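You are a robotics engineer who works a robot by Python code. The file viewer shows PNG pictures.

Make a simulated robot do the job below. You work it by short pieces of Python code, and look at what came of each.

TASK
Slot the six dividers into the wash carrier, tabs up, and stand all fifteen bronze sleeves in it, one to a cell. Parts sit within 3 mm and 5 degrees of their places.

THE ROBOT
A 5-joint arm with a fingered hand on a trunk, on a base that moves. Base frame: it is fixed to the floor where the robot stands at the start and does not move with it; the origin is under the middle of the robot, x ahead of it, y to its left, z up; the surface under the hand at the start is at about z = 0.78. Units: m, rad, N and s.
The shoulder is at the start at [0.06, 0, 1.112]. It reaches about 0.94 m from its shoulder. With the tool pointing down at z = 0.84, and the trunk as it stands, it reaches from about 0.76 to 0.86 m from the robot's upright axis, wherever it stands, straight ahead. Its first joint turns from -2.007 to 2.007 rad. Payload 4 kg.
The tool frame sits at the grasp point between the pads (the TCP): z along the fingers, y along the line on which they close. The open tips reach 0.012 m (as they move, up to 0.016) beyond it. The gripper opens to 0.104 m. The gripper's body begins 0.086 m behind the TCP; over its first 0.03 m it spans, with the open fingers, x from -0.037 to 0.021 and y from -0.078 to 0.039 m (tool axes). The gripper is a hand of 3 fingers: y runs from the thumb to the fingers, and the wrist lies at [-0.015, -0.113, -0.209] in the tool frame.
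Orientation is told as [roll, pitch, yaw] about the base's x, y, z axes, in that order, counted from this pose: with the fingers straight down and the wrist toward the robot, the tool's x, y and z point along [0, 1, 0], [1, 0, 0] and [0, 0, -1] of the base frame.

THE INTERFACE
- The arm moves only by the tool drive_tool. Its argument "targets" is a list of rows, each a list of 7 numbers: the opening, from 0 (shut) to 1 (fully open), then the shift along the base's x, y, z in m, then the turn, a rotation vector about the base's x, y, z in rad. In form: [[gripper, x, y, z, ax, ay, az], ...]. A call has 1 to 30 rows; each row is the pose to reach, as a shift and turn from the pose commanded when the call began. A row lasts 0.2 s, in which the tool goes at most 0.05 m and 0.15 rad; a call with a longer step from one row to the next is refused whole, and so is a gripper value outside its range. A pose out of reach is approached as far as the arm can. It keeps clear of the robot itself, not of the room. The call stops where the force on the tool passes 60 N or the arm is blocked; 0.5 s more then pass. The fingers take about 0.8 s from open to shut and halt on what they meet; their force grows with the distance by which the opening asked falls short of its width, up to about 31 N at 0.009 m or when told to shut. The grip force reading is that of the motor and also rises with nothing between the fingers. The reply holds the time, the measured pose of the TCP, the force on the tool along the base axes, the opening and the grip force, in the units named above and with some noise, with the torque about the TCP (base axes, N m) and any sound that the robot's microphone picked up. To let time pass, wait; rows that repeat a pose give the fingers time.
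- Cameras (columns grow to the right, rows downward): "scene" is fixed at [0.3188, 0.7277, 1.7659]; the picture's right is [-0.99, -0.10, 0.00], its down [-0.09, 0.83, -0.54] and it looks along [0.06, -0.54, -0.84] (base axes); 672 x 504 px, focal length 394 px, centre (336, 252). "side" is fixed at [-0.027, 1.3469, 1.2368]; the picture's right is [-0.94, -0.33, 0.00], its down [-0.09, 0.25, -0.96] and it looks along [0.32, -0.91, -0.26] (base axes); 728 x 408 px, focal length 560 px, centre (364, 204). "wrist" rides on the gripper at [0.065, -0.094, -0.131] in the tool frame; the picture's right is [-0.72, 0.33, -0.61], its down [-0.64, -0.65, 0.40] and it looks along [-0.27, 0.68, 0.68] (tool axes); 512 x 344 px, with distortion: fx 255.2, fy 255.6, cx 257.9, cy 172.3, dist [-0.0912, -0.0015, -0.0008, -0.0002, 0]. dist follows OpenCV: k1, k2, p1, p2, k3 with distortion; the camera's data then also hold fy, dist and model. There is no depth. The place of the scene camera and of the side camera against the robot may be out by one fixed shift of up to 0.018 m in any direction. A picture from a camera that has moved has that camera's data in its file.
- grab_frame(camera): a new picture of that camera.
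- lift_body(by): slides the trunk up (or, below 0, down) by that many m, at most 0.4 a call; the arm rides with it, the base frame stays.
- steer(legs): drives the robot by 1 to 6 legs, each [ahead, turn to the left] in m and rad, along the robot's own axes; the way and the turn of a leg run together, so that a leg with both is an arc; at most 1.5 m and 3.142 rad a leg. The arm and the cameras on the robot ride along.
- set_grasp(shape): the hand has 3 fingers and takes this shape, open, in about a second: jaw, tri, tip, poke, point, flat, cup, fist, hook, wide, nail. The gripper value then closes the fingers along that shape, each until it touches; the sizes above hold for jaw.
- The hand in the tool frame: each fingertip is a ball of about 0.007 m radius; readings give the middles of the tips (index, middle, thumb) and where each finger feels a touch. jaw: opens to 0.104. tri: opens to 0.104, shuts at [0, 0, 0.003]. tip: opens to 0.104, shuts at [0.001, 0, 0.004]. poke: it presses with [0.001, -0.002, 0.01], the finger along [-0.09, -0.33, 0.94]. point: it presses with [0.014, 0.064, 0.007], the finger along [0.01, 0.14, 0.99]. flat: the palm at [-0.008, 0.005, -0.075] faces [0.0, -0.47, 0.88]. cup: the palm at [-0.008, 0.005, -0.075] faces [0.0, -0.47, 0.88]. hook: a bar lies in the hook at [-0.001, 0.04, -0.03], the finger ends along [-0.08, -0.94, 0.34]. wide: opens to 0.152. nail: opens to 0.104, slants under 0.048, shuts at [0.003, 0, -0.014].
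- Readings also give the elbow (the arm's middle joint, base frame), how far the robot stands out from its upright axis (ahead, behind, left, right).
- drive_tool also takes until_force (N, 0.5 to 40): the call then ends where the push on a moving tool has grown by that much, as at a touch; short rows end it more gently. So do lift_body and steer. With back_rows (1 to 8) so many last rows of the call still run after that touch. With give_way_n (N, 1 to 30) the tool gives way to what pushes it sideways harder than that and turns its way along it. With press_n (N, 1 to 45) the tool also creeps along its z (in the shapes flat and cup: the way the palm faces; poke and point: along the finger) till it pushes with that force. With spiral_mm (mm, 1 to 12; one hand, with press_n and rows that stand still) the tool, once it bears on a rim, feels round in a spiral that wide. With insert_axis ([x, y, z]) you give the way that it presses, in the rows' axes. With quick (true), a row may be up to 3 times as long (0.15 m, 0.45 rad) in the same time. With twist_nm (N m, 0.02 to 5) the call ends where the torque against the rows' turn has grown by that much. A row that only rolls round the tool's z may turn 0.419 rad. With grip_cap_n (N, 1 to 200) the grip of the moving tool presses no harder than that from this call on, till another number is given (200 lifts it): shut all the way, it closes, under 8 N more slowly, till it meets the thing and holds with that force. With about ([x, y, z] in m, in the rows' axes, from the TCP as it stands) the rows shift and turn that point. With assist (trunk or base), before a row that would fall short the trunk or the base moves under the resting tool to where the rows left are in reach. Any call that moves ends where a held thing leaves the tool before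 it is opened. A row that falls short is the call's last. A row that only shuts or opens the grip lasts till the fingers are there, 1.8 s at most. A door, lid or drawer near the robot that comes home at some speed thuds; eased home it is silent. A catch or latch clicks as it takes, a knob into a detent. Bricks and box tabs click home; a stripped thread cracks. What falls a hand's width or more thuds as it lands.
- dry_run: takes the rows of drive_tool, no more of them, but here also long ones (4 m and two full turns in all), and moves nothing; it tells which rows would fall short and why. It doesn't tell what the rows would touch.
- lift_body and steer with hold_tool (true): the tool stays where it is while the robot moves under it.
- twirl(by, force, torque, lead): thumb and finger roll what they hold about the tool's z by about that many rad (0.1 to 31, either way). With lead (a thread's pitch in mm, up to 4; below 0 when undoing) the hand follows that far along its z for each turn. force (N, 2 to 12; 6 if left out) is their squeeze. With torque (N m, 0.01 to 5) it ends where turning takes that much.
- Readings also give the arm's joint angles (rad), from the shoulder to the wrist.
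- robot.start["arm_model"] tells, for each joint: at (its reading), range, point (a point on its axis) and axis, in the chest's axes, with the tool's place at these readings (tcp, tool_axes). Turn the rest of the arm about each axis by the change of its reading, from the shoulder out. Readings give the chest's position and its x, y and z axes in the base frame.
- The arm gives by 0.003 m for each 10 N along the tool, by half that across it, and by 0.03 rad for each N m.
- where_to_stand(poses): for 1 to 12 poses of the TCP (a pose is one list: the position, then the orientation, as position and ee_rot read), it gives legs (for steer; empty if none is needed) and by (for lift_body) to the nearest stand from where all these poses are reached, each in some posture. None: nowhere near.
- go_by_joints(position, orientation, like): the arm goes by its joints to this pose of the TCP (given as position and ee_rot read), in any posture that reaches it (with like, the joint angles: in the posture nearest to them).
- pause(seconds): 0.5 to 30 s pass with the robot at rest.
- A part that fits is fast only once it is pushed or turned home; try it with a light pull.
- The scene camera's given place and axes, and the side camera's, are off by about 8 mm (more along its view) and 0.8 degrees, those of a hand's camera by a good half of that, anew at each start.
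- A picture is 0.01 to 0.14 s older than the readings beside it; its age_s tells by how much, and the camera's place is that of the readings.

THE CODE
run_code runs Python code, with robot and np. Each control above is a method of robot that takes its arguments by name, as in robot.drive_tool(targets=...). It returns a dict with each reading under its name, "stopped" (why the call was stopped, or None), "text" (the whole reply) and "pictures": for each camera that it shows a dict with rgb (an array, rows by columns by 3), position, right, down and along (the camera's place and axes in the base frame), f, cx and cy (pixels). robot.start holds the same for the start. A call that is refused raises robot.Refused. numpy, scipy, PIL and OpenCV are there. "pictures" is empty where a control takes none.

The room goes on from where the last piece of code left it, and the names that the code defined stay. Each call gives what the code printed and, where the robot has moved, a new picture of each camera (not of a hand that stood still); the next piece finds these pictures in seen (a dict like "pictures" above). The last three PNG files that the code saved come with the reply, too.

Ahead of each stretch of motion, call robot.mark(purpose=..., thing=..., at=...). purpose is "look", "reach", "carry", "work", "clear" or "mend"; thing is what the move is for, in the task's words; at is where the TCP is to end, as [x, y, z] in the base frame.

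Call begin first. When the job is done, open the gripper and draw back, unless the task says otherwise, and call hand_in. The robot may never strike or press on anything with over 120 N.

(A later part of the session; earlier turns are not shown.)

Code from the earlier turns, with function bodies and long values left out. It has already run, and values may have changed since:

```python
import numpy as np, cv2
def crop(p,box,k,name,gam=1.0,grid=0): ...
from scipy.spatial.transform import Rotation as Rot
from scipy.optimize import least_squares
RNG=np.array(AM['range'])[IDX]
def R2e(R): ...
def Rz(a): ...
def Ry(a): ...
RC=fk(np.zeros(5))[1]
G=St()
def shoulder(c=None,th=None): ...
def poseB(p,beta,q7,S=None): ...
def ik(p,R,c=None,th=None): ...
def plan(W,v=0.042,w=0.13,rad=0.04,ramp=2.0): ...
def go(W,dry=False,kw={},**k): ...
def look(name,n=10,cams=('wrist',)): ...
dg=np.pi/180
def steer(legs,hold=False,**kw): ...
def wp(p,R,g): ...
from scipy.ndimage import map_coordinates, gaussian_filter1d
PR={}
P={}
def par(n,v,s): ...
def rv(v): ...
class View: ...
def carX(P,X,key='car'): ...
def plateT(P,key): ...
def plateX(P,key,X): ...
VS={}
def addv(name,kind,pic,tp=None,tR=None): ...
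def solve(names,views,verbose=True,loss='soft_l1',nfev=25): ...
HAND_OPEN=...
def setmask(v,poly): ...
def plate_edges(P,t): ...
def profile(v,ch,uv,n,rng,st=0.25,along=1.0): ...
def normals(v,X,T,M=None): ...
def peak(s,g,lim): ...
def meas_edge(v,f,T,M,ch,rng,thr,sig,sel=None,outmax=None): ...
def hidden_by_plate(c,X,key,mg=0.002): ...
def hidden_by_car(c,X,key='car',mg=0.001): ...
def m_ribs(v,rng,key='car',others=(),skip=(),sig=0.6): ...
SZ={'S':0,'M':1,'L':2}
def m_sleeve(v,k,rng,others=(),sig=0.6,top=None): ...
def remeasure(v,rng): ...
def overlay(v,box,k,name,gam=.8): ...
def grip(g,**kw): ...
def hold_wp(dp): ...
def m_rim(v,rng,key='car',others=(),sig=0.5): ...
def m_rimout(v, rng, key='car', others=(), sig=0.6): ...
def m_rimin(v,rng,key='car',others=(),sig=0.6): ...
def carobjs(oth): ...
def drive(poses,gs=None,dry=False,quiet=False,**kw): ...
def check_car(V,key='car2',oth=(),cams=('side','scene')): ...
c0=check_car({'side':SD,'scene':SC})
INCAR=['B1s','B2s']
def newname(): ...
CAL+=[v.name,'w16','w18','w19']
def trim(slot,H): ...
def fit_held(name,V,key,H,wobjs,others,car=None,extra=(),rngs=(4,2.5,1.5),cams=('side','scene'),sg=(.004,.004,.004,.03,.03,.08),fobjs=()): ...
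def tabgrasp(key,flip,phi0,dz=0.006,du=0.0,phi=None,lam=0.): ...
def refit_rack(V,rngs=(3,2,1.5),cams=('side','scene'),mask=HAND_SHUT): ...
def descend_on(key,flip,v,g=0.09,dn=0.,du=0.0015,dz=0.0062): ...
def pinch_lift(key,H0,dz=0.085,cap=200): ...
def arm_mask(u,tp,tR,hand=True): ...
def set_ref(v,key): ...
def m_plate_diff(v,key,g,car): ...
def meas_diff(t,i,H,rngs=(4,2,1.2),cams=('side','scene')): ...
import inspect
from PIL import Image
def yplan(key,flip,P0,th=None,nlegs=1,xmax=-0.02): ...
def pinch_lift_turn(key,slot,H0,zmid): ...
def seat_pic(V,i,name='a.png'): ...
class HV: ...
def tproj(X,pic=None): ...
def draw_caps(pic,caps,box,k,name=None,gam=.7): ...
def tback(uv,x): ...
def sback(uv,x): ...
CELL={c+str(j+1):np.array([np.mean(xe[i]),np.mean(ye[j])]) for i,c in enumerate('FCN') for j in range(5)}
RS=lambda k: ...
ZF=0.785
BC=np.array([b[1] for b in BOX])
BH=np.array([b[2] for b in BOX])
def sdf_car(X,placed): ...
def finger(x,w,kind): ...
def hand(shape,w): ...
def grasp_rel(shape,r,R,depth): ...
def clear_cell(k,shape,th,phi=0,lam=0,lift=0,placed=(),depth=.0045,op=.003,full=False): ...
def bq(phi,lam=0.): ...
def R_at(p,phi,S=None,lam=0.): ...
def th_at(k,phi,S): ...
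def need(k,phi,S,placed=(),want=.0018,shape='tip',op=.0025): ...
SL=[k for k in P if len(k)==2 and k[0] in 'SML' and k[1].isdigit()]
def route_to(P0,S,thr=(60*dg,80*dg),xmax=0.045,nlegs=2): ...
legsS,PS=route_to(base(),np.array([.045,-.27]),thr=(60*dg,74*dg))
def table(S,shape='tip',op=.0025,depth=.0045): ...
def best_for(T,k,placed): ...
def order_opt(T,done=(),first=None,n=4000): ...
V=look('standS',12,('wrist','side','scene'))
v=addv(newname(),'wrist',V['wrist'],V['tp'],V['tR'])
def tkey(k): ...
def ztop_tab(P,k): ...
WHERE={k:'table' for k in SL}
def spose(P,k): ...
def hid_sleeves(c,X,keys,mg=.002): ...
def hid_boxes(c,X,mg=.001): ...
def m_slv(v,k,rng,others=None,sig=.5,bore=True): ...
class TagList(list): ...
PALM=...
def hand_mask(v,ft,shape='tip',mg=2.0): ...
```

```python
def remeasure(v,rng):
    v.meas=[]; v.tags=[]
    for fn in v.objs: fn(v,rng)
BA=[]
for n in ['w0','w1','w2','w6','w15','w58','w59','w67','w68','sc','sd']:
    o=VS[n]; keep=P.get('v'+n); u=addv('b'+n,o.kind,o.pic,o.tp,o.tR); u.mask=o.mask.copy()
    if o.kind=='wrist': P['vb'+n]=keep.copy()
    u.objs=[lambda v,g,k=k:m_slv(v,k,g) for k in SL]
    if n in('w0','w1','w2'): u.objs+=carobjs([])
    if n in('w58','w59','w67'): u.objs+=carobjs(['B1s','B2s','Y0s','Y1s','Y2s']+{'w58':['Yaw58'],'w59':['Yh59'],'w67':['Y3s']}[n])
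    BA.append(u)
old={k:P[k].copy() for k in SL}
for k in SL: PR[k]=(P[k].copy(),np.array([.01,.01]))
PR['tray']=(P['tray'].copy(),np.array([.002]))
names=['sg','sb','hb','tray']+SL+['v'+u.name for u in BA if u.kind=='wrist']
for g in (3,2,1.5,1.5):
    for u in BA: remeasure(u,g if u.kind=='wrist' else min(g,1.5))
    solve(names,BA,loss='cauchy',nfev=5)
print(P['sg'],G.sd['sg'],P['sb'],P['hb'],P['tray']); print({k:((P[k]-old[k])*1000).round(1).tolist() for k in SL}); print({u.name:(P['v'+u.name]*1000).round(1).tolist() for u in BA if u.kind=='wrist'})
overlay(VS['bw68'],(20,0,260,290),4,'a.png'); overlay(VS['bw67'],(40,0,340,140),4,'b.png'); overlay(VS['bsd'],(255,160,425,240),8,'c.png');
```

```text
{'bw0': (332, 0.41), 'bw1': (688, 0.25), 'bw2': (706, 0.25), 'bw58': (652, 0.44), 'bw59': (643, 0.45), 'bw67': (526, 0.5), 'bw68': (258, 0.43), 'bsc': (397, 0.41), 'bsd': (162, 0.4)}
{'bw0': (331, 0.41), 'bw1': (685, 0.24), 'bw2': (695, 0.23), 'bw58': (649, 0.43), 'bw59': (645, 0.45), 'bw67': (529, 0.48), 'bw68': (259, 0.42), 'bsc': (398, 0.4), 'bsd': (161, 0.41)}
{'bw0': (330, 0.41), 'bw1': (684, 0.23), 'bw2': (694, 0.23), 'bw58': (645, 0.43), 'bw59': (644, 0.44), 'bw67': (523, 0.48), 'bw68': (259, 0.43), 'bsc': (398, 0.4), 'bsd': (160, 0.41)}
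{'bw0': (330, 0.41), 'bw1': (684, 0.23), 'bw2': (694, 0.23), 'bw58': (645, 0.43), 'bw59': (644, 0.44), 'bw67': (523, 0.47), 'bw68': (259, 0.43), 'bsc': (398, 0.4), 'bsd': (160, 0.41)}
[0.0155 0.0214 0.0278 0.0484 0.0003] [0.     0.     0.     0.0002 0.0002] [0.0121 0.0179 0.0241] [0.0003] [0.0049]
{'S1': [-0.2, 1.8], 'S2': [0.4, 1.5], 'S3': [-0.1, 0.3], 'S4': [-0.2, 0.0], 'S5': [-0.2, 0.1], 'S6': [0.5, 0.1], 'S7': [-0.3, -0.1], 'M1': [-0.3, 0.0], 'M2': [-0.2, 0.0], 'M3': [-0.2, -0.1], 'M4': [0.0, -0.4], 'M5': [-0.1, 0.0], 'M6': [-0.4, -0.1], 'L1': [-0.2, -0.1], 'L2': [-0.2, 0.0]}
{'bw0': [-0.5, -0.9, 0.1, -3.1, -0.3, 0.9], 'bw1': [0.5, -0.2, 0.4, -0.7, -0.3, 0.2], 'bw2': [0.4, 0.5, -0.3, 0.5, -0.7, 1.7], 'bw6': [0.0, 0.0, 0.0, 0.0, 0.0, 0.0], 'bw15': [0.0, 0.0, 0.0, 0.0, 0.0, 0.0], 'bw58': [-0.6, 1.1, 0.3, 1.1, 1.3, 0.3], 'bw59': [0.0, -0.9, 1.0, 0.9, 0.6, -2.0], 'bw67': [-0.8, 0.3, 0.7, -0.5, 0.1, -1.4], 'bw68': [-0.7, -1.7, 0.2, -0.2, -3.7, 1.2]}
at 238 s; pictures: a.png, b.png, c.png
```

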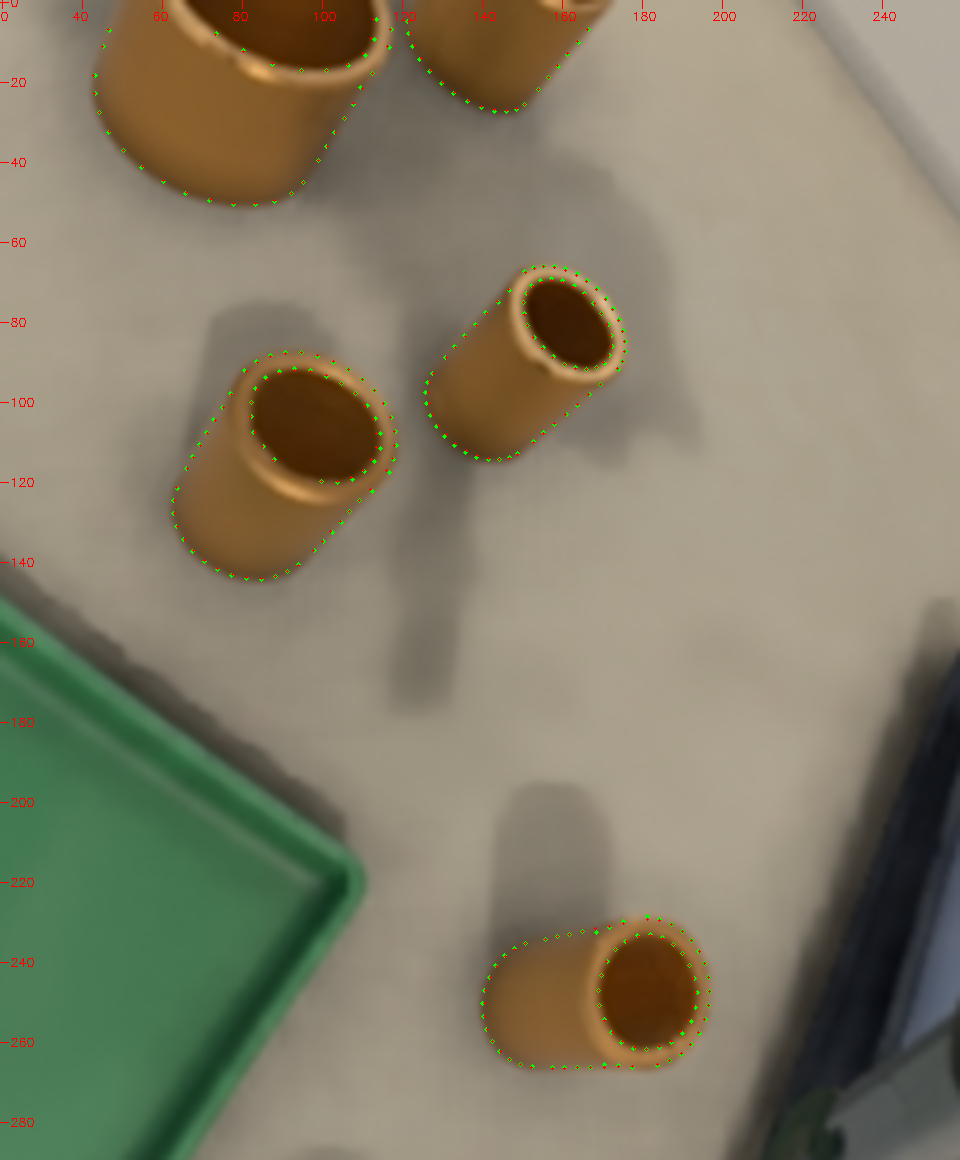

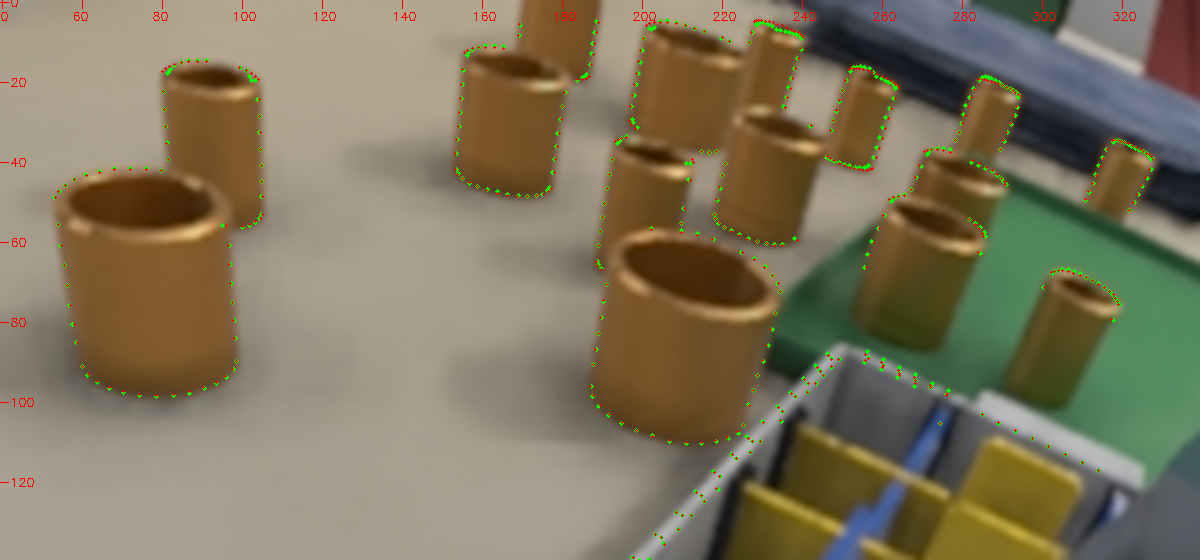

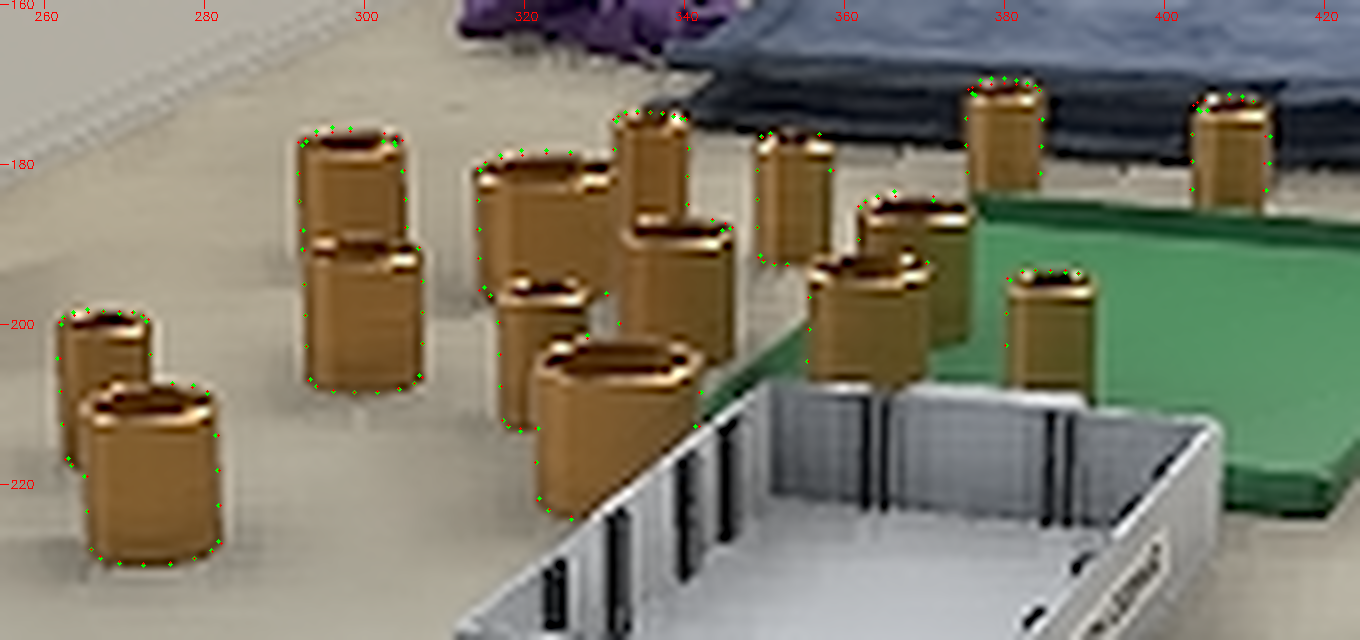

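```python
SH=P['sg'][3]; P['sr']=P['sg'][:3].copy(); P['sh']=P['sg'][3:4].copy()
gw=lambda w:float(np.clip(w/0.104,0,1))
def pick_pose(k,phi,depth=.005):
    t,_=spose(P,k); p=t.copy()
    for i in range(2): R=R_at(p,phi); p=t+grasp_rel('tip',RS(k),R,depth)[0]
    return p,R_at(p,phi)
def sview(V,objs,extra=(),rngs=(3,2,1.5),fixed=(),fobjs=None,verbose=True):
    v=addv(newname(),'wrist',V['wrist'],V['tp'],V['tR']); hand_mask(v,V['r']['fingertips']); v.objs=list(objs); vs=[v]
    for c in fixed:
        u=addv(v.name+c,c,V[c]); arm_mask(u,V['tp'],V['tR']); u.objs=list(fobjs); vs.append(u)
    for g in rngs:
        for u in vs: remeasure(u,g if u is v else min(g,1.8))
        solve(['v'+v.name]+list(extra),vs,loss='cauchy',nfev=6,verbose=verbose and g==rngs[-1])
    G.vs=vs; return v
def rel(v,k):
    tp,tR=v.tool(P); t,R=spose(P,k); return tR.T@(t-tp),tR.T@R[:,2]
def grip_report(v,k,ft):
    tp,tR=v.tool(P); t,R=spose(P,k); X=(tp+np.array(ft)[[0,2]]@tR.T-t)@R; d=X[0,:2]-X[1,:2]; d/=np.linalg.norm(d)
    lat=float(X[1,0]*d[1]-X[1,1]*d[0]); gap=np.hypot(X[:,0],X[:,1])-RS(k)-.007
    print('pinch line off axis %.1f mm; gaps idx %.1f th %.1f; depth idx %.1f th %.1f'%(lat*1000,*(gap*1000),*(-X[:,2]*1000))); return lat,gap,-X[:,2]
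def tab_objs(keys=None): return [lambda v,g,k=k:m_slv(v,k,g) for k in (keys or SL) if WHERE[k]=='table']
G.cp,G.cR=VS['bw68'].tool(P)
k='S1'; phi=-12*dg; pg,Rg=pick_pose(k,phi); g=gw(2*RS(k)+.013); print(pg,G.cp)
robot.mark(purpose='reach',thing='bronze sleeve',at=list(map(float,pg)))
r=go([wp(pg+[0,0,.035],Rg,g),wp(pg,Rg,g)],v=0.02,rad=0.02); print(r['fingertips'],r.get('touch'))
V=look('at'+k,10,('wrist','side','scene'))
for q in SL: PR[q]=(P[q].copy(),np.array([.001,.001]))
v=sview(V,tab_objs(),[k]); print(P['v'+v.name],P[k]-PR[k][0],v.tool(P)[0]-pg); grip_report(v,k,r['fingertips'])
overlay(v,(150,130,350,310),6,'a.png'); Image.fromarray(v.mask*255).save('b.png')
```

```text
[ 0.5502 -0.4635  0.826 ] [ 0.5583 -0.4545  0.9148]
{'stopped': None, 'time': 239.9, 'position': [0.5511, -0.4599, 0.8276], 'ee_rot': [-0.207, -0.003, -0.104], 'wrist_force': [-0.1, -0.7, 0.0], 'moment': [-0.01, 0.02, 0.0], 'grip_width': 0.0438, 'grip_force': 0.1}
[[0.0005, 0.0288, 0.0041], [-0.0089, -0.0039, -0.0471], [-0.0012, -0.0297, 0.0033]] None
{'w69': (155, 0.42)}
[ 0.0013 -0.0002 -0.0015 -0.0023 -0.0032 -0.0013] [-0.0015  0.0019] [0.0012 0.0026 0.0001]
pinch line off axis 0.1 mm; gaps idx 8.9 th 4.6; depth idx 6.5 th 5.6
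at 240 s; pictures: scene, wrist, side, a.png, b.png
```

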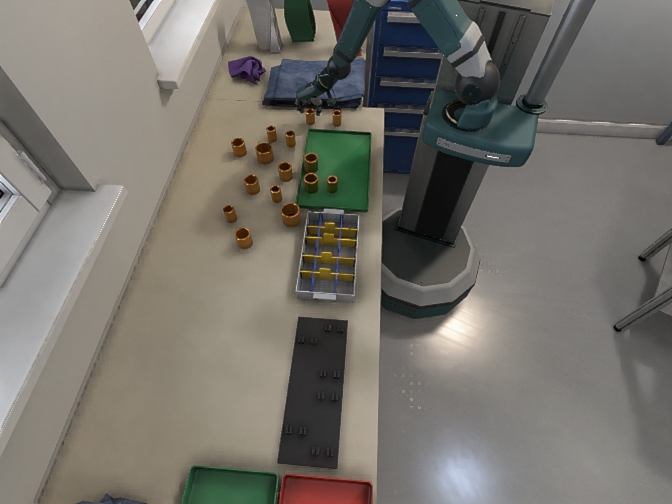

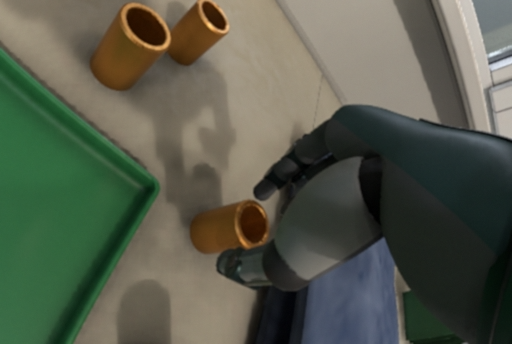

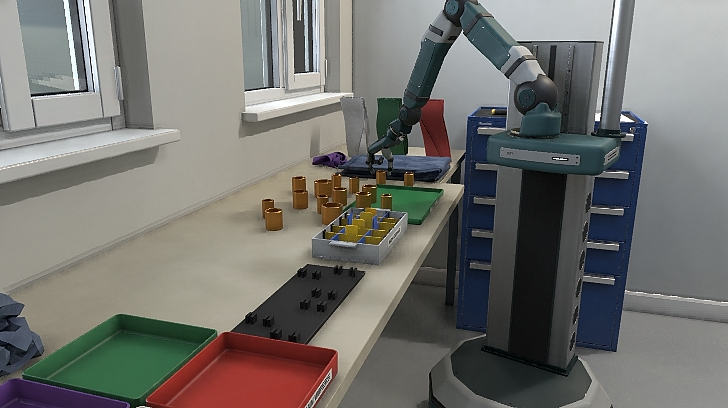

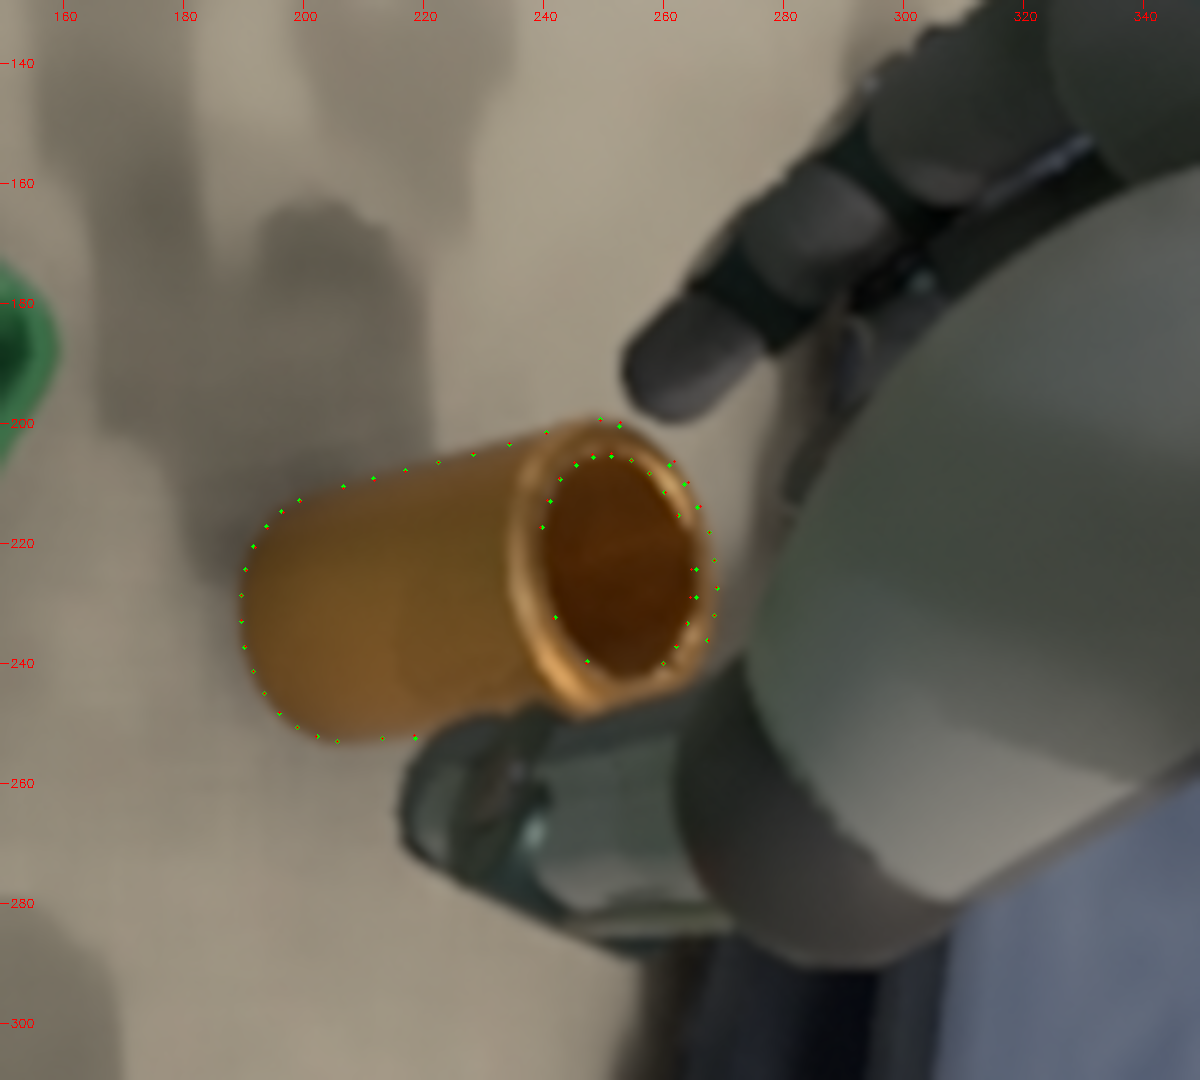

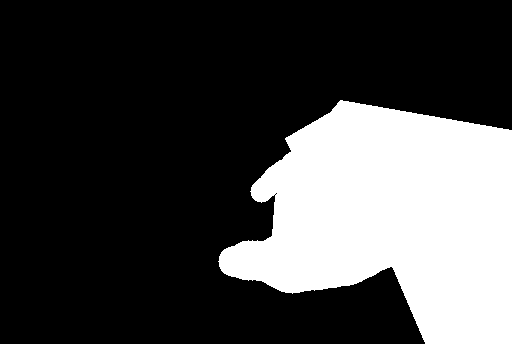

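```python
G.cp,G.cR=v.tool(P); print(rel(v,k))
r=grip(0.0,grip_cap_n=14)
V=look('cl'+k,10)
t,_=spose(P,k); WHERE[k]='free'; par(tkey(k),np.r_[t,0,0],[.002,.002,.0007,.03,.03])
v=sview(V,tab_objs()+[lambda v,g:m_slv(v,k,g)],[tkey(k)]); print(P['v'+v.name],P[tkey(k)]-PR[tkey(k)][0],G.sd[tkey(k)]); grip_report(v,k,r['fingertips']); print(rel(v,k))
overlay(v,(150,130,350,310),6,'a.png');
```

```text
(array([-0.0016, -0.0026, -0.0022]), array([-0.2097,  0.0047, -0.9778]))
{'stopped': None, 'time': 241.4, 'position': [0.5502, -0.4613, 0.8275], 'ee_rot': [-0.207, -0.003, -0.106], 'wrist_force': [-0.1, -0.8, -0.6], 'moment': [-0.02, -0.03, -0.01], 'grip_width': 0.0292, 'grip_force': 7.2, 'fingertips': [[0.0012, 0.0206, 0.0036], [-0.0094, -0.0044, -0.0515], [0.0, -0.0211, 0.0032]]}
{'mean force': [0.17, -0.13, 0.05], 'touch': [[0.0004, 0.0171, 0.004], None, [-0.0001, -0.0161, 0.0029]]}
{'w70': (143, 0.36)}
[ 0.0008  0.0003 -0.0009 -0.0006 -0.0038 -0.002 ] [ 0.0007  0.0011  0.0005 -0.0151  0.0171] [0.0005 0.0005 0.0005 0.0095 0.0076]
pinch line off axis 0.4 mm; gaps idx -0.2 th -3.1; depth idx 7.9 th 6.8
(array([-0.0005, -0.0018, -0.0039]), array([-0.1923, -0.0113, -0.9813]))
at 241 s; pictures: scene, wrist, side, a.png
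```

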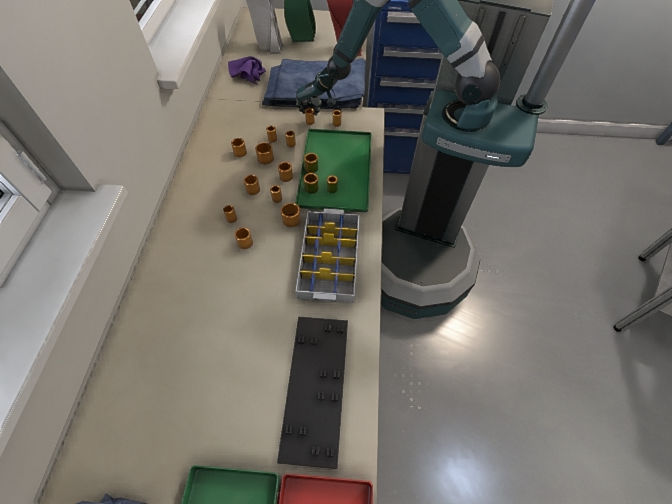

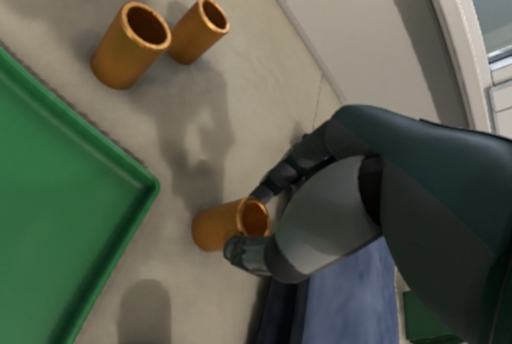

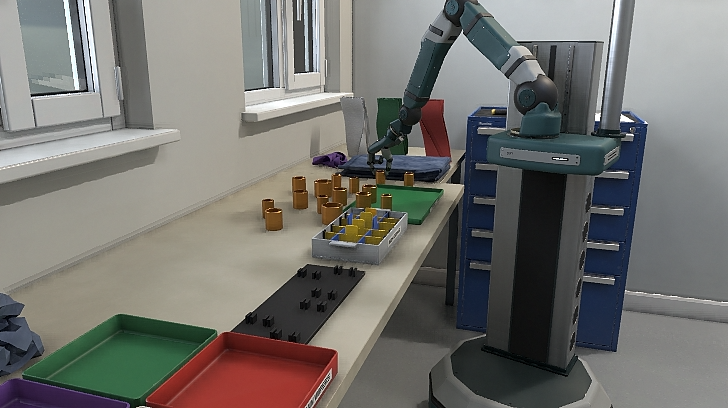

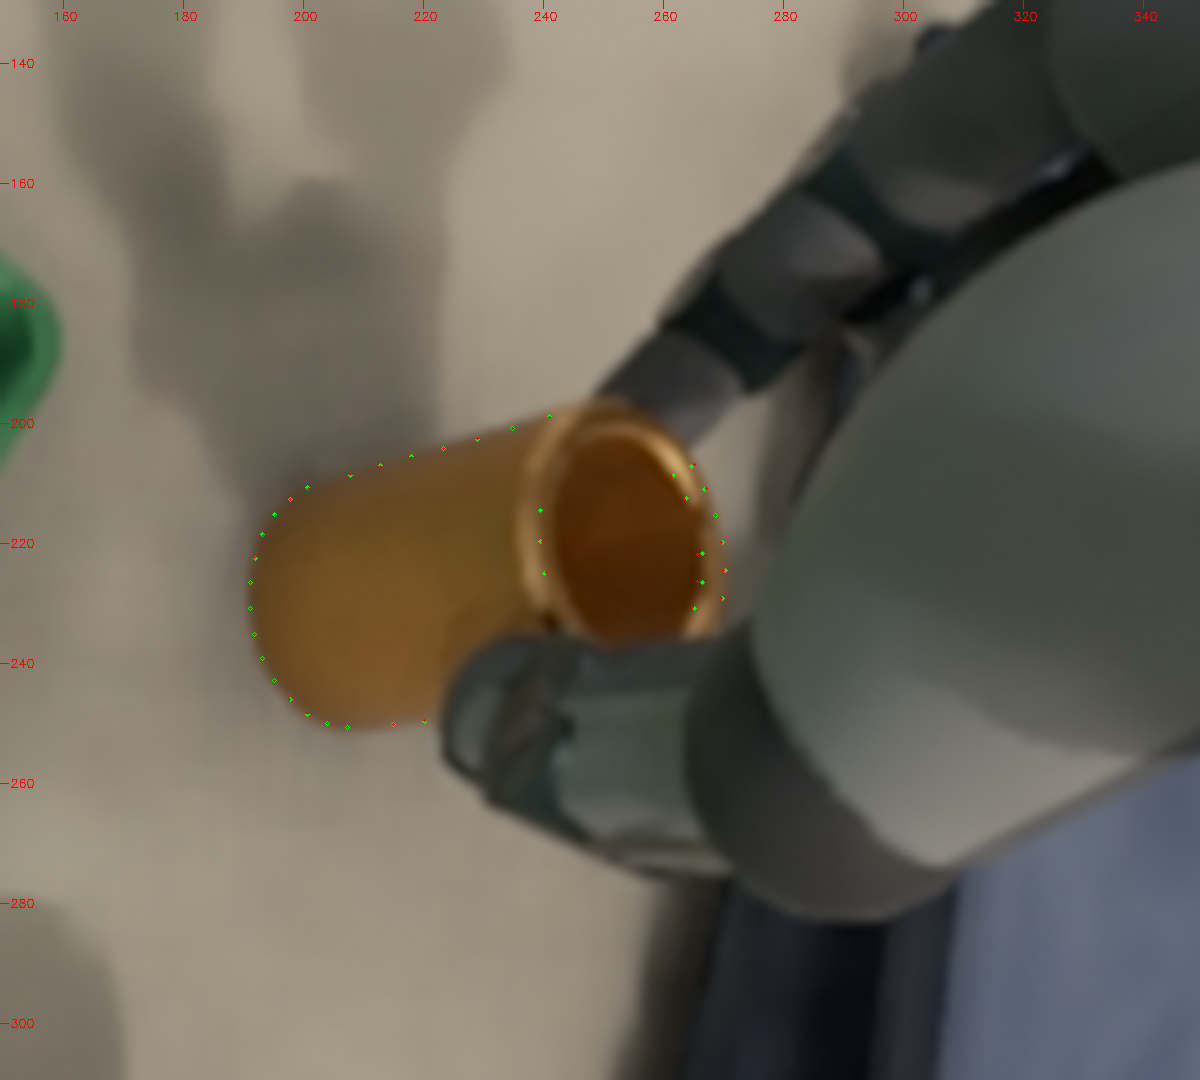

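```python
class PV:
    kind='pv'; meas=[]; objs=[]
    def __init__(s,name,fs): s.name=name; s.pts=[(f,np.zeros(2),1.) for f in fs]
    def cam(s,P): return None
    def proj(s,P,X,cam=None): return np.atleast_2d(X)[:,:2]
_m_slv0=m_slv
def m_slv(v,k,rng,others=None,sig=.5,bore=True):
    n0=len(v.meas); _m_slv0(v,k,rng,others,sig,bore)
    if v.kind=='wrist' and len(v.meas)>n0 and v.tags[-1 if len(v.meas)==n0+1 else -2][1]=='out':
        e='eb'+v.name
        if e not in P: par(e,[0.],[.00025])
        f=v.meas[n0][0]; g0=P['sg'].copy(); Q=dict(P); Q['sg']=g0+[1e-3,1e-3,1e-3,0,0]; dX=(f(Q)-f(P))/1e-3
        v.meas[n0]=(lambda P,f=f,dX=dX:f(P)+dX*P[e][0],)+v.meas[n0][1:]
def sview(V,objs,extra=(),rngs=(3,2,1.5),fixed=(),fobjs=None,verbose=True,cons=None):
    v=addv(newname(),'wrist',V['wrist'],V['tp'],V['tR']); hand_mask(v,V['r']['fingertips']); v.objs=list(objs); vs=[v]; par('eb'+v.name,[0.],[.00025])
    for c in fixed:
        u=addv(v.name+c,c,V[c]); arm_mask(u,V['tp'],V['tR']); u.objs=list(fobjs); vs.append(u)
    pv=[PV('c',cons(v))] if cons else []
    for g in rngs:
        for u in vs: remeasure(u,g if u is v else min(g,1.8))
        solve(['v'+v.name,'eb'+v.name]+list(extra),vs+pv,loss='cauchy',nfev=6,verbose=verbose and g==rngs[-1])
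    G.vs=vs; return v
def relP(Q,v,k):
    tp,tR=v.tool(Q); t,R=spose(Q,k); return tR.T@(t-tp),tR.T@R[:,2]
YOFF=0.0003
def held_cons(k,ft,Hs=None,sp=.0012,sa=.03):
    ft=np.array(ft); m=(ft[0]+ft[2])/2
    def mk(v):
        def f1(Q):
            c,a=relP(Q,v,k); X=c+a*((m-c)@a); return np.array([[(X[1]-m[1]-YOFF)/.0005/3,0,0]])
        fs=[f1]*9
        if Hs is not None:
            def f2(Q): c,a=relP(Q,v,k); return np.array([[(c[0]-Hs[0][0])/sp,(c[2]-Hs[0][2])/sp,0]])
            def f3(Q): c,a=relP(Q,v,k); return np.array([[(a[0]-Hs[1][0])/sa,(a[1]-Hs[1][1])/sa,0]])
            fs+=[f2,f3]
        return fs
    return mk
par(tkey(k),PR[tkey(k)][0],[.003,.003,.0005,.02,.02])
v=sview(V,tab_objs()+[lambda v,g:m_slv(v,k,g)],[tkey(k)],cons=held_cons(k,r['fingertips'])); print(P['v'+v.name],P['eb'+v.name],P[tkey(k)]-PR[tkey(k)][0],G.sd[tkey(k)]); grip_report(v,k,r['fingertips']); Hs=rel(v,k); print(Hs)
def tool_for_sleeve(Hs,top):
    c,a=Hs; s=least_squares(lambda x:(Ry(x[0])@Rz(x[1])@RC@a)[:2],list(bq(0))); p=np.array(top,float)
    for i in range(3): R=poseB(p,*s.x); p=top-R@c
    return p,poseB(p,*s.x)
def cell_top(c,lift): X=carX(P,[*CELL[c],0])[0]; X[2]=ZF+SH+lift; return X
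TB=table(shoulder()); PLACED={}
print(best_for(TB,'F5',[]))
G.cp,G.cR=v.tool(P); ph,Rh=tool_for_sleeve(Hs,cell_top('F5',0.060)); print(ph,R2e(Rh))
def carry_path(ph,Rh,zc):
    w0=hold_wp([0,0,zc-G.cp[2]]); w1=wp(np.r_[ph[:2],max(zc,ph[2])+0.004],Rh,0.); w2=wp(ph,Rh,0.); return [w0,w1,w2]
W=carry_path(ph,Rh,0.912); Pz,_=plan(W,v=0.045,rad=[0.024,0.02],ramp=3); print(len(Pz),np.array([p for p,R in Pz]).round(3).tolist(),np.array([ik(p,R)[0] for p,R in Pz]).max(0))
```

```text
{'w71': (141, 0.31), 'c': (18, 0.05)}
[ 0.0001  0.0002 -0.0002 -0.0012 -0.0025 -0.0019] [0.0002] [ 0.0016 -0.0007 -0.0001  0.007  -0.0027] [0.0004 0.0005 0.0004 0.0082 0.0085]
pinch line off axis -1.1 mm; gaps idx -1.8 th -1.5; depth idx 6.1 th 5.9
(array([-0.0017, -0.    , -0.0022]), array([-0.2101,  0.0115, -0.9776]))
(np.float64(3.8906652954670142), np.float64(-0.20943951023931956), np.float64(0.003), np.float64(0.001997984815007671))
[0.4597 0.2321 0.8908] [-0.2116 -0.0115  1.1478]
20 [[0.55, -0.461, 0.841], [0.55, -0.461, 0.87], [0.549, -0.45, 0.91], [0.543, -0.406, 0.912], [0.538, -0.362, 0.913], [0.532, -0.319, 0.913], [0.526, -0.275, 0.913], [0.52, -0.231, 0.913], [0.515, -0.187, 0.914], [0.509, -0.143, 0.914], [0.503, -0.099, 0.914], [0.497, -0.056, 0.914], [0.492, -0.012, 0.915], [0.486, 0.032, 0.915], [0.48, 0.076, 0.915], [0.474, 0.12, 0.915], [0.469, 0.164, 0.916], [0.463, 0.207, 0.916], [0.46, 0.232, 0.906], [0.46, 0.232, 0.891]] [ 1.6894  0.7539  2.2966  0.0821 -0.338 ]
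at 241 s; pictures: none, as the robot has not moved
```

```python
def sleeve_clear(Pz,k,Hs):
    c,a=Hs; A=np.linspace(0,2*np.pi,16,endpoint=False); out=[]; Pz=[(G.cp,G.cR)]+list(Pz); kk=P['car']
    for (p0,R0),(p1,R1) in zip(Pz[:-1],Pz[1:]):
        for s in(.33,.66,1):
            b=(p0+R0@(c-a*SH))*(1-s)+(p1+R1@(c-a*SH))*s; X=np.vstack([b+RS(k)*np.c_[np.cos(A),np.sin(A),0*A],b]); Y=(X-[kk[0],kk[1],0])@Rz(kk[2])
            d=sdf_car(Y,list(PLACED))[0].min()
            for q in SL:
                if WHERE[q]=='table' and q!=k:
                    t,_=spose(P,q); d=min(d,np.hypot(max(np.hypot(*(b-t)[:2])-RS(k)-RS(q),0),max(b[2]-t[2],0)))
            out.append(d)
    return np.array(out)
def carry(k,Hs,c,hover=0.060):
    ph,Rh=tool_for_sleeve(Hs,cell_top(c,hover)); W=carry_path(ph,Rh,0.918); kw=dict(v=0.044,rad=[0.04,0.03],ramp=3); G.g=0.
    Pz,_=plan(W,**kw); Q=np.array([ik(p,R)[0] for p,R in Pz]); d=sleeve_clear(Pz,k,Hs); print(len(Pz),'rows, clearance',d.min().round(4),'elbow',Q[:,2].min().round(2),Q[:,2].max().round(2))
    assert (Q>RNG[:,0]).all() and (Q<RNG[:,1]).all() and d.min()>0.0025
    robot.mark(purpose='carry',thing='bronze sleeve',at=list(map(float,ph-[0,0,hover])))
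    r=go(W,**kw); print(r['fingertips'],r.get('touch')); return r
def sil_mask(v,k,mg=2):
    t,R=spose(P,k); A=np.linspace(0,2*np.pi,24,endpoint=False); U=np.c_[np.cos(A),np.sin(A),0*A]*(RS(k)+.001); X=t+np.vstack([U,U-[0,0,SH]])@R.T; c,M=v.cam(P); Y=(X-c)@M.T
    if (Y[:,2]<.03).any() or (np.hypot(Y[:,0],Y[:,1])>1.7*Y[:,2]).any(): return
    h=cv2.convexHull(v.proj(P,X).round().astype(np.int32)); cv2.fillConvexPoly(v.mask,h,1); cv2.polylines(v.mask,[h],True,1,2*mg+1)
def car_all(v,g):
    m0=v.mask.copy()
    for k in SL:
        if WHERE[k]!='table': sil_mask(v,k,2 if v.kind=='wrist' else 1)
    for m in (m_rim,m_ribs,m_rimout,m_rimin): m(v,g,others=INCAR)
    if v.kind=='wrist':
        for key in INCAR: m_plate_top(v,key,g)
    v.mask=m0
def m_plate_top(v,key,rng,sig=.9):
    t=key[0]; X,M=plate_edges(P,t); o,R=plateT(P,key); c=v.cam(P)[0]; cl=(c-o)@R
    vis=((cl-X)*M).sum(1)>0; side=np.where(vis,-1.,1.)*np.sign(cl[1])
    def f(P):
        X,_=plate_edges(P,t); X[:,1]=side*P[t][2]/2; return plateX(P,key,X)
    T=np.c_[M[:,2],M[:,1],-M[:,0]]; Xw=f(P); sel=X[:,2]>P[t][1]-.001; Mw=M@R.T
    if abs(cl[1])<0.012: return
    for k in INCAR:
        if k!=key: sel&=~hidden_by_plate(c,Xw,k)
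    sel&=~hidden_by_car(c,Xw,'car')
    meas_edge(v,f,T@R.T,Mw,t,rng,4,sig,sel,outmax=22 if t=='B' else 42)
def all_objs(): return [lambda v,g,k=k:m_slv(v,k,g) for k in SL]+[car_all]
def in_cell(k,c):
    t,R=spose(P,k); kk=P['car']; f=lambda X:((X-[kk[0],kk[1],0])@Rz(kk[2])); b=f(t-R[:,2]*SH); tt=f(t)
    print('%s in %s: bottom off %s top off %s mm, over floor %.1f, tilt %.1f deg'%(k,c,((b[:2]-CELL[c])*1000).round(1),((tt[:2]-CELL[c])*1000).round(1),(b[2]-ZF)*1000,np.degrees(np.arccos(R[2,2])))); return b[:2]-CELL[c],tt[:2]-CELL[c],b[2]-ZF
def meas_sleeve(k,Hs,c,sp=.0012,sa=.03,pic='a.png'):
    V=look('h'+k,10,('wrist','side','scene')); t=V['tp']+V['tR']@Hs[0]; a=V['tR']@Hs[1]; par(tkey(k),np.r_[t,a[:2]],[.01,.01,.01,.2,.2]); ft=V['r']['fingertips']
    v=sview(V,all_objs(),[tkey(k)],rngs=(4,2.5,1.5),fixed=('side','scene'),fobjs=[lambda v,g:m_slv(v,k,g,sig=.8)],cons=held_cons(k,ft,Hs,sp,sa))
    Hn=rel(v,k); print('view',(P['v'+v.name]*1000).round(1),'in-hand change',((Hn[0]-Hs[0])*1000).round(1),(Hn[1]-Hs[1]).round(3),'sd',(G.sd[tkey(k)]*1000).round(1)); grip_report(v,k,ft); E=in_cell(k,c)
    G.cp,G.cR=v.tool(P); G.V=V; G.v=v
    if pic: overlay(v,(60,90,340,344),4,pic)
    return Hn,E
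r=carry(k,Hs,'F5'); Hs2,E=meas_sleeve(k,Hs,'F5')
Image.fromarray(np.hstack([overlay(G.vs[1],(300,180,390,260),9,None),overlay(G.vs[2],(280,220,360,300),9,None)])).save('b.png')
```

```text
21 rows, clearance 0.0203 elbow 1.65 2.3
{'stopped': None, 'time': 246.2, 'position': [0.4589, 0.2304, 0.8938], 'ee_rot': [-0.21, -0.01, 1.146], 'wrist_force': [-0.7, 0.9, -1.6], 'moment': [0.02, -0.01, -0.01], 'grip_width': 0.0269, 'grip_force': 14.2}
[[0.0001, 0.021, 0.0047], [-0.009, -0.0018, -0.0575], [0.0, -0.0211, 0.0032]] [[-0.0008, 0.0171, 0.0038], None, [-0.0005, -0.0148, 0.0028]]
{'w72': (133, 0.29), 'w72side': (10, 1.32), 'w72scene': (8, 1.12), 'c': (22, 0.01)}
view [ 0.5  1.  -0.2  0.1  1.4 -0.5] in-hand change [-1.1  0.5  0.4] [-0.023  0.021  0.006] sd [0.5 0.3 0.5 7.6 8.5]
pinch line off axis -1.5 mm; gaps idx -1.7 th -1.1; depth idx 6.4 th 6.3
S1 in F5: bottom off [-0.7 -1.3] top off [ 1.  -0.7] mm, over floor 61.0, tilt 2.1 deg
at 246 s; pictures: scene, wrist, side, a.png, b.png
```

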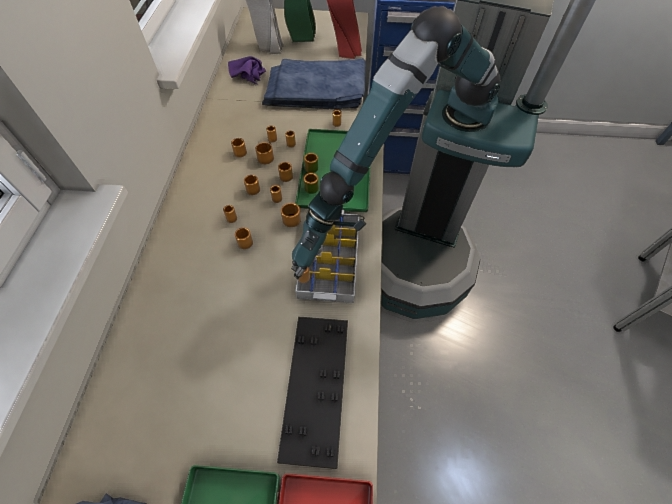

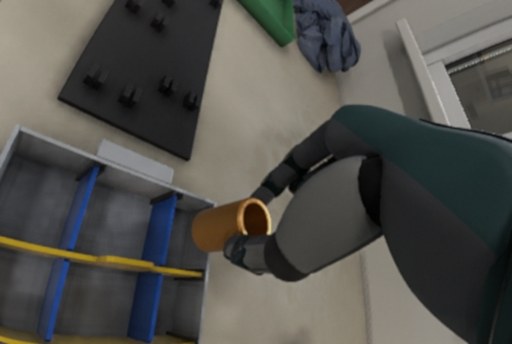

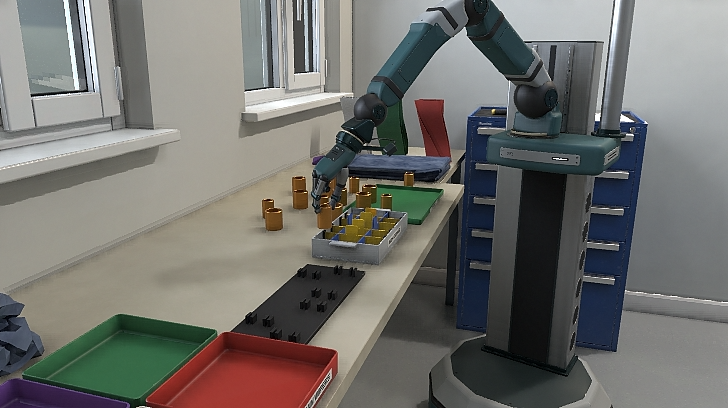

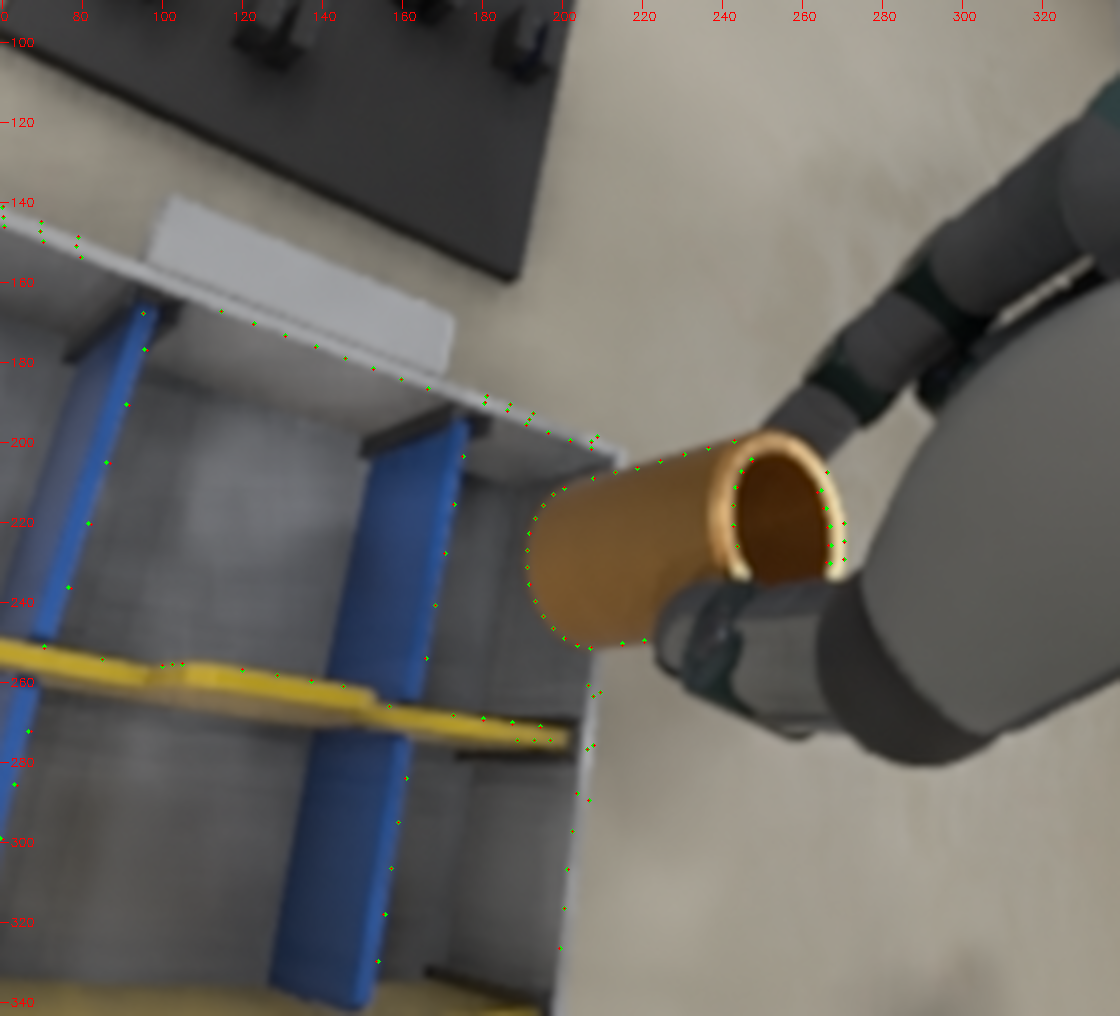

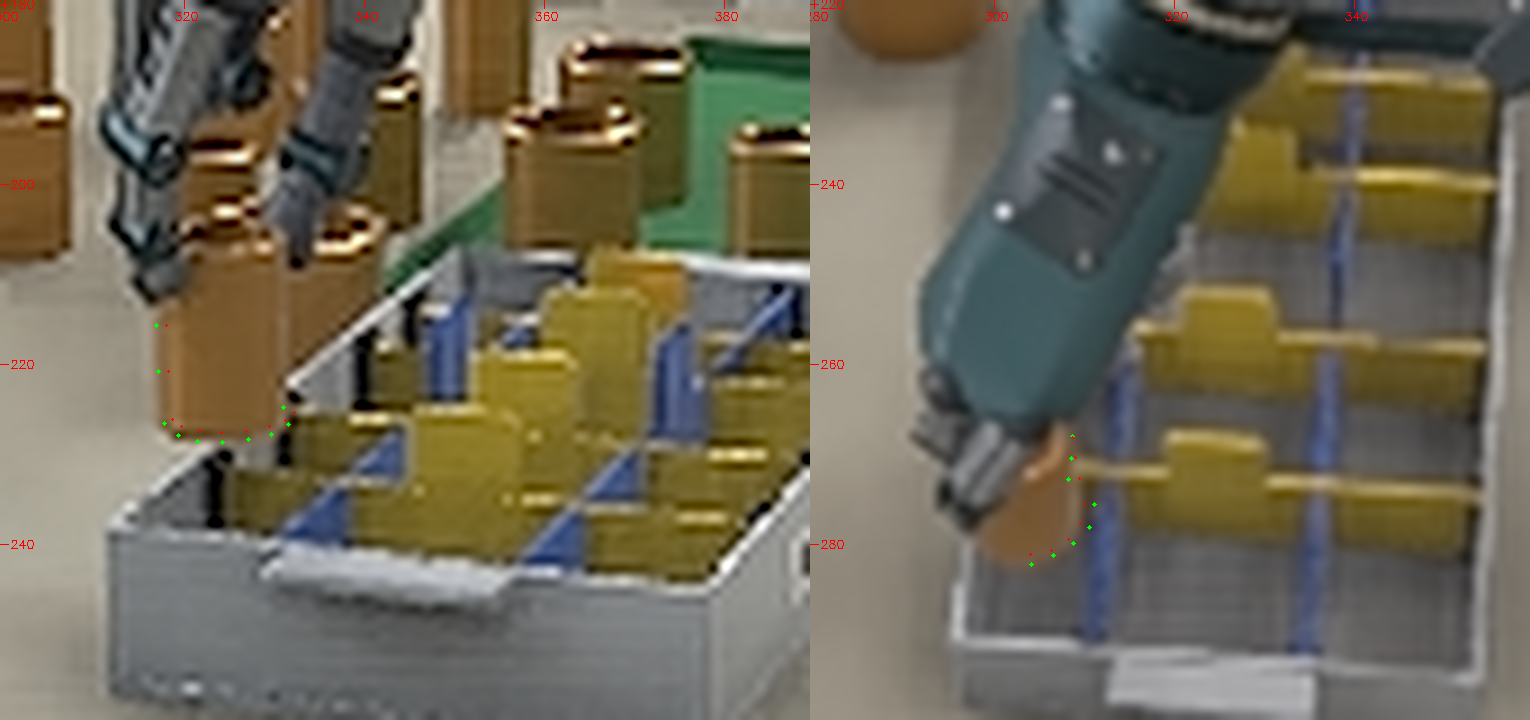

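```python
def hand_at(ft,extra=0.):
    ft=np.array(ft); Xt,rt=finger(ft[2][0],-ft[2][1]+extra,'t'); Xi,ri=finger(ft[0][0],ft[0][1]+extra,'i'); Xt[:,2]+=ft[2][2]-.0025; Xi[:,2]+=ft[0][2]-.004
    ri=ri-[.0005,.0005,0,0,0]; return np.vstack([Xt,Xi]),np.r_[rt,ri]
def hand_clear(p,R,ft,placed=None):
    kk=P['car']; best=(9,'')
    for ex in(0,.0032):
        X,rr=hand_at(ft,ex); d,names=sdf_car((p+X@R.T-[kk[0],kk[1],0])@Rz(kk[2]),list(PLACED) if placed is None else placed); d=d-rr[:,None]; i,j=np.unravel_index(d.argmin(),d.shape)
        if d[i,j]<best[0]: best=(round(d[i,j],4),names[j]+':'+'ti'[i//5]+str(i%5))
    return best
def release_lift(Hs,c,ft,want=.0012):
    out=[]
    for l in np.arange(0,.0121,.0005):
        cl=hand_clear(*tool_for_sleeve(Hs,cell_top(c,l)),ft); out.append((l,cl))
        if cl[0]>=want: return l,cl
    m=max(o[1][0] for o in out); return [o for o in out if o[1][0]>m-.0004][0]
def blend(Ha,Hb,w=.5):
    """Hb's middle, with the axis partly from Ha"""
    a=Ha[1]*(1-w)+Hb[1]*w; a/=np.linalg.norm(a); mid=Hb[0]-Hb[1]*SH/2; return mid+a*SH/2,a
def insert(k,Hs,c,lift=None,off=(0,0),f=3.0):
    ft=G.r['fingertips']; l,cl=release_lift(Hs,c,ft); print('lift',l,cl); l=l if lift is None else lift
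    p,R=tool_for_sleeve(Hs,cell_top(c,l)+[*off,0]); dz=G.cp[2]-p[2]; print('move',((p-G.cp)*1000).round(1),Rot.from_matrix(R@G.cR.T).as_rotvec().round(3))
    zs=[z for z in (dz-.005,dz-.012,dz-.024,dz-.036) if z>.008]+[.006,.002,0]
    r=drive([(p+[0,0,z],R) for z in zs],0.,until_force=f); print(r['fingertips'],r.get('touch')); return r
Hb=blend(Hs,Hs2); r=insert(k,Hb,'F5'); Hs3,E=meas_sleeve(k,Hb,'F5',sa=.015)
Image.fromarray(np.hstack([overlay(G.vs[1],(300,180,390,260),9,None),overlay(G.vs[2],(280,220,360,300),9,None)])).save('b.png')
```

```text
lift 0.0 (np.float64(0.0014), 'wall:i0')
move [ -0.6   0.8 -61. ] [ 0.008 -0.02   0.013]
{'stopped': 'stopped in row 4: the force on the tool changed by as much as was aske', 'time': 247.8, 'position': [0.4602, 0.2321, 0.8734], 'ee_rot': [-0.218, -0.025, 1.152], 'wrist_force': [0.2, -1.1, 0.1], 'moment': [0.02, -0.02, -0.06], 'grip_width': 0.027, 'grip_force': 13.9}
[[0.0001, 0.021, 0.0047], [-0.009, -0.0018, -0.0575], [-0.0004, -0.0203, 0.0028]] [[-0.0006, 0.0175, 0.0042], None, [-0.0032, -0.0159, 0.0029]]
{'w73': (130, 0.39), 'w73side': (9, 1.02), 'w73scene': (9, 1.07), 'c': (22, 0.05)}
view [-1.   0.6 -1.2  0.4  2.  -1.6] in-hand change [-1.   0.6  0.4] [ 0.006  0.016 -0.001] sd [0.4 0.3 0.4 7.2 8.2]
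pinch line off axis -2.2 mm; gaps idx -2.0 th -1.5; depth idx 6.0 th 5.6
S1 in F5: bottom off [ 2.  -1.1] top off [ 2.2 -0.4] mm, over floor 42.2, tilt 0.8 deg
at 248 s; pictures: scene, wrist, side, a.png, b.png
```

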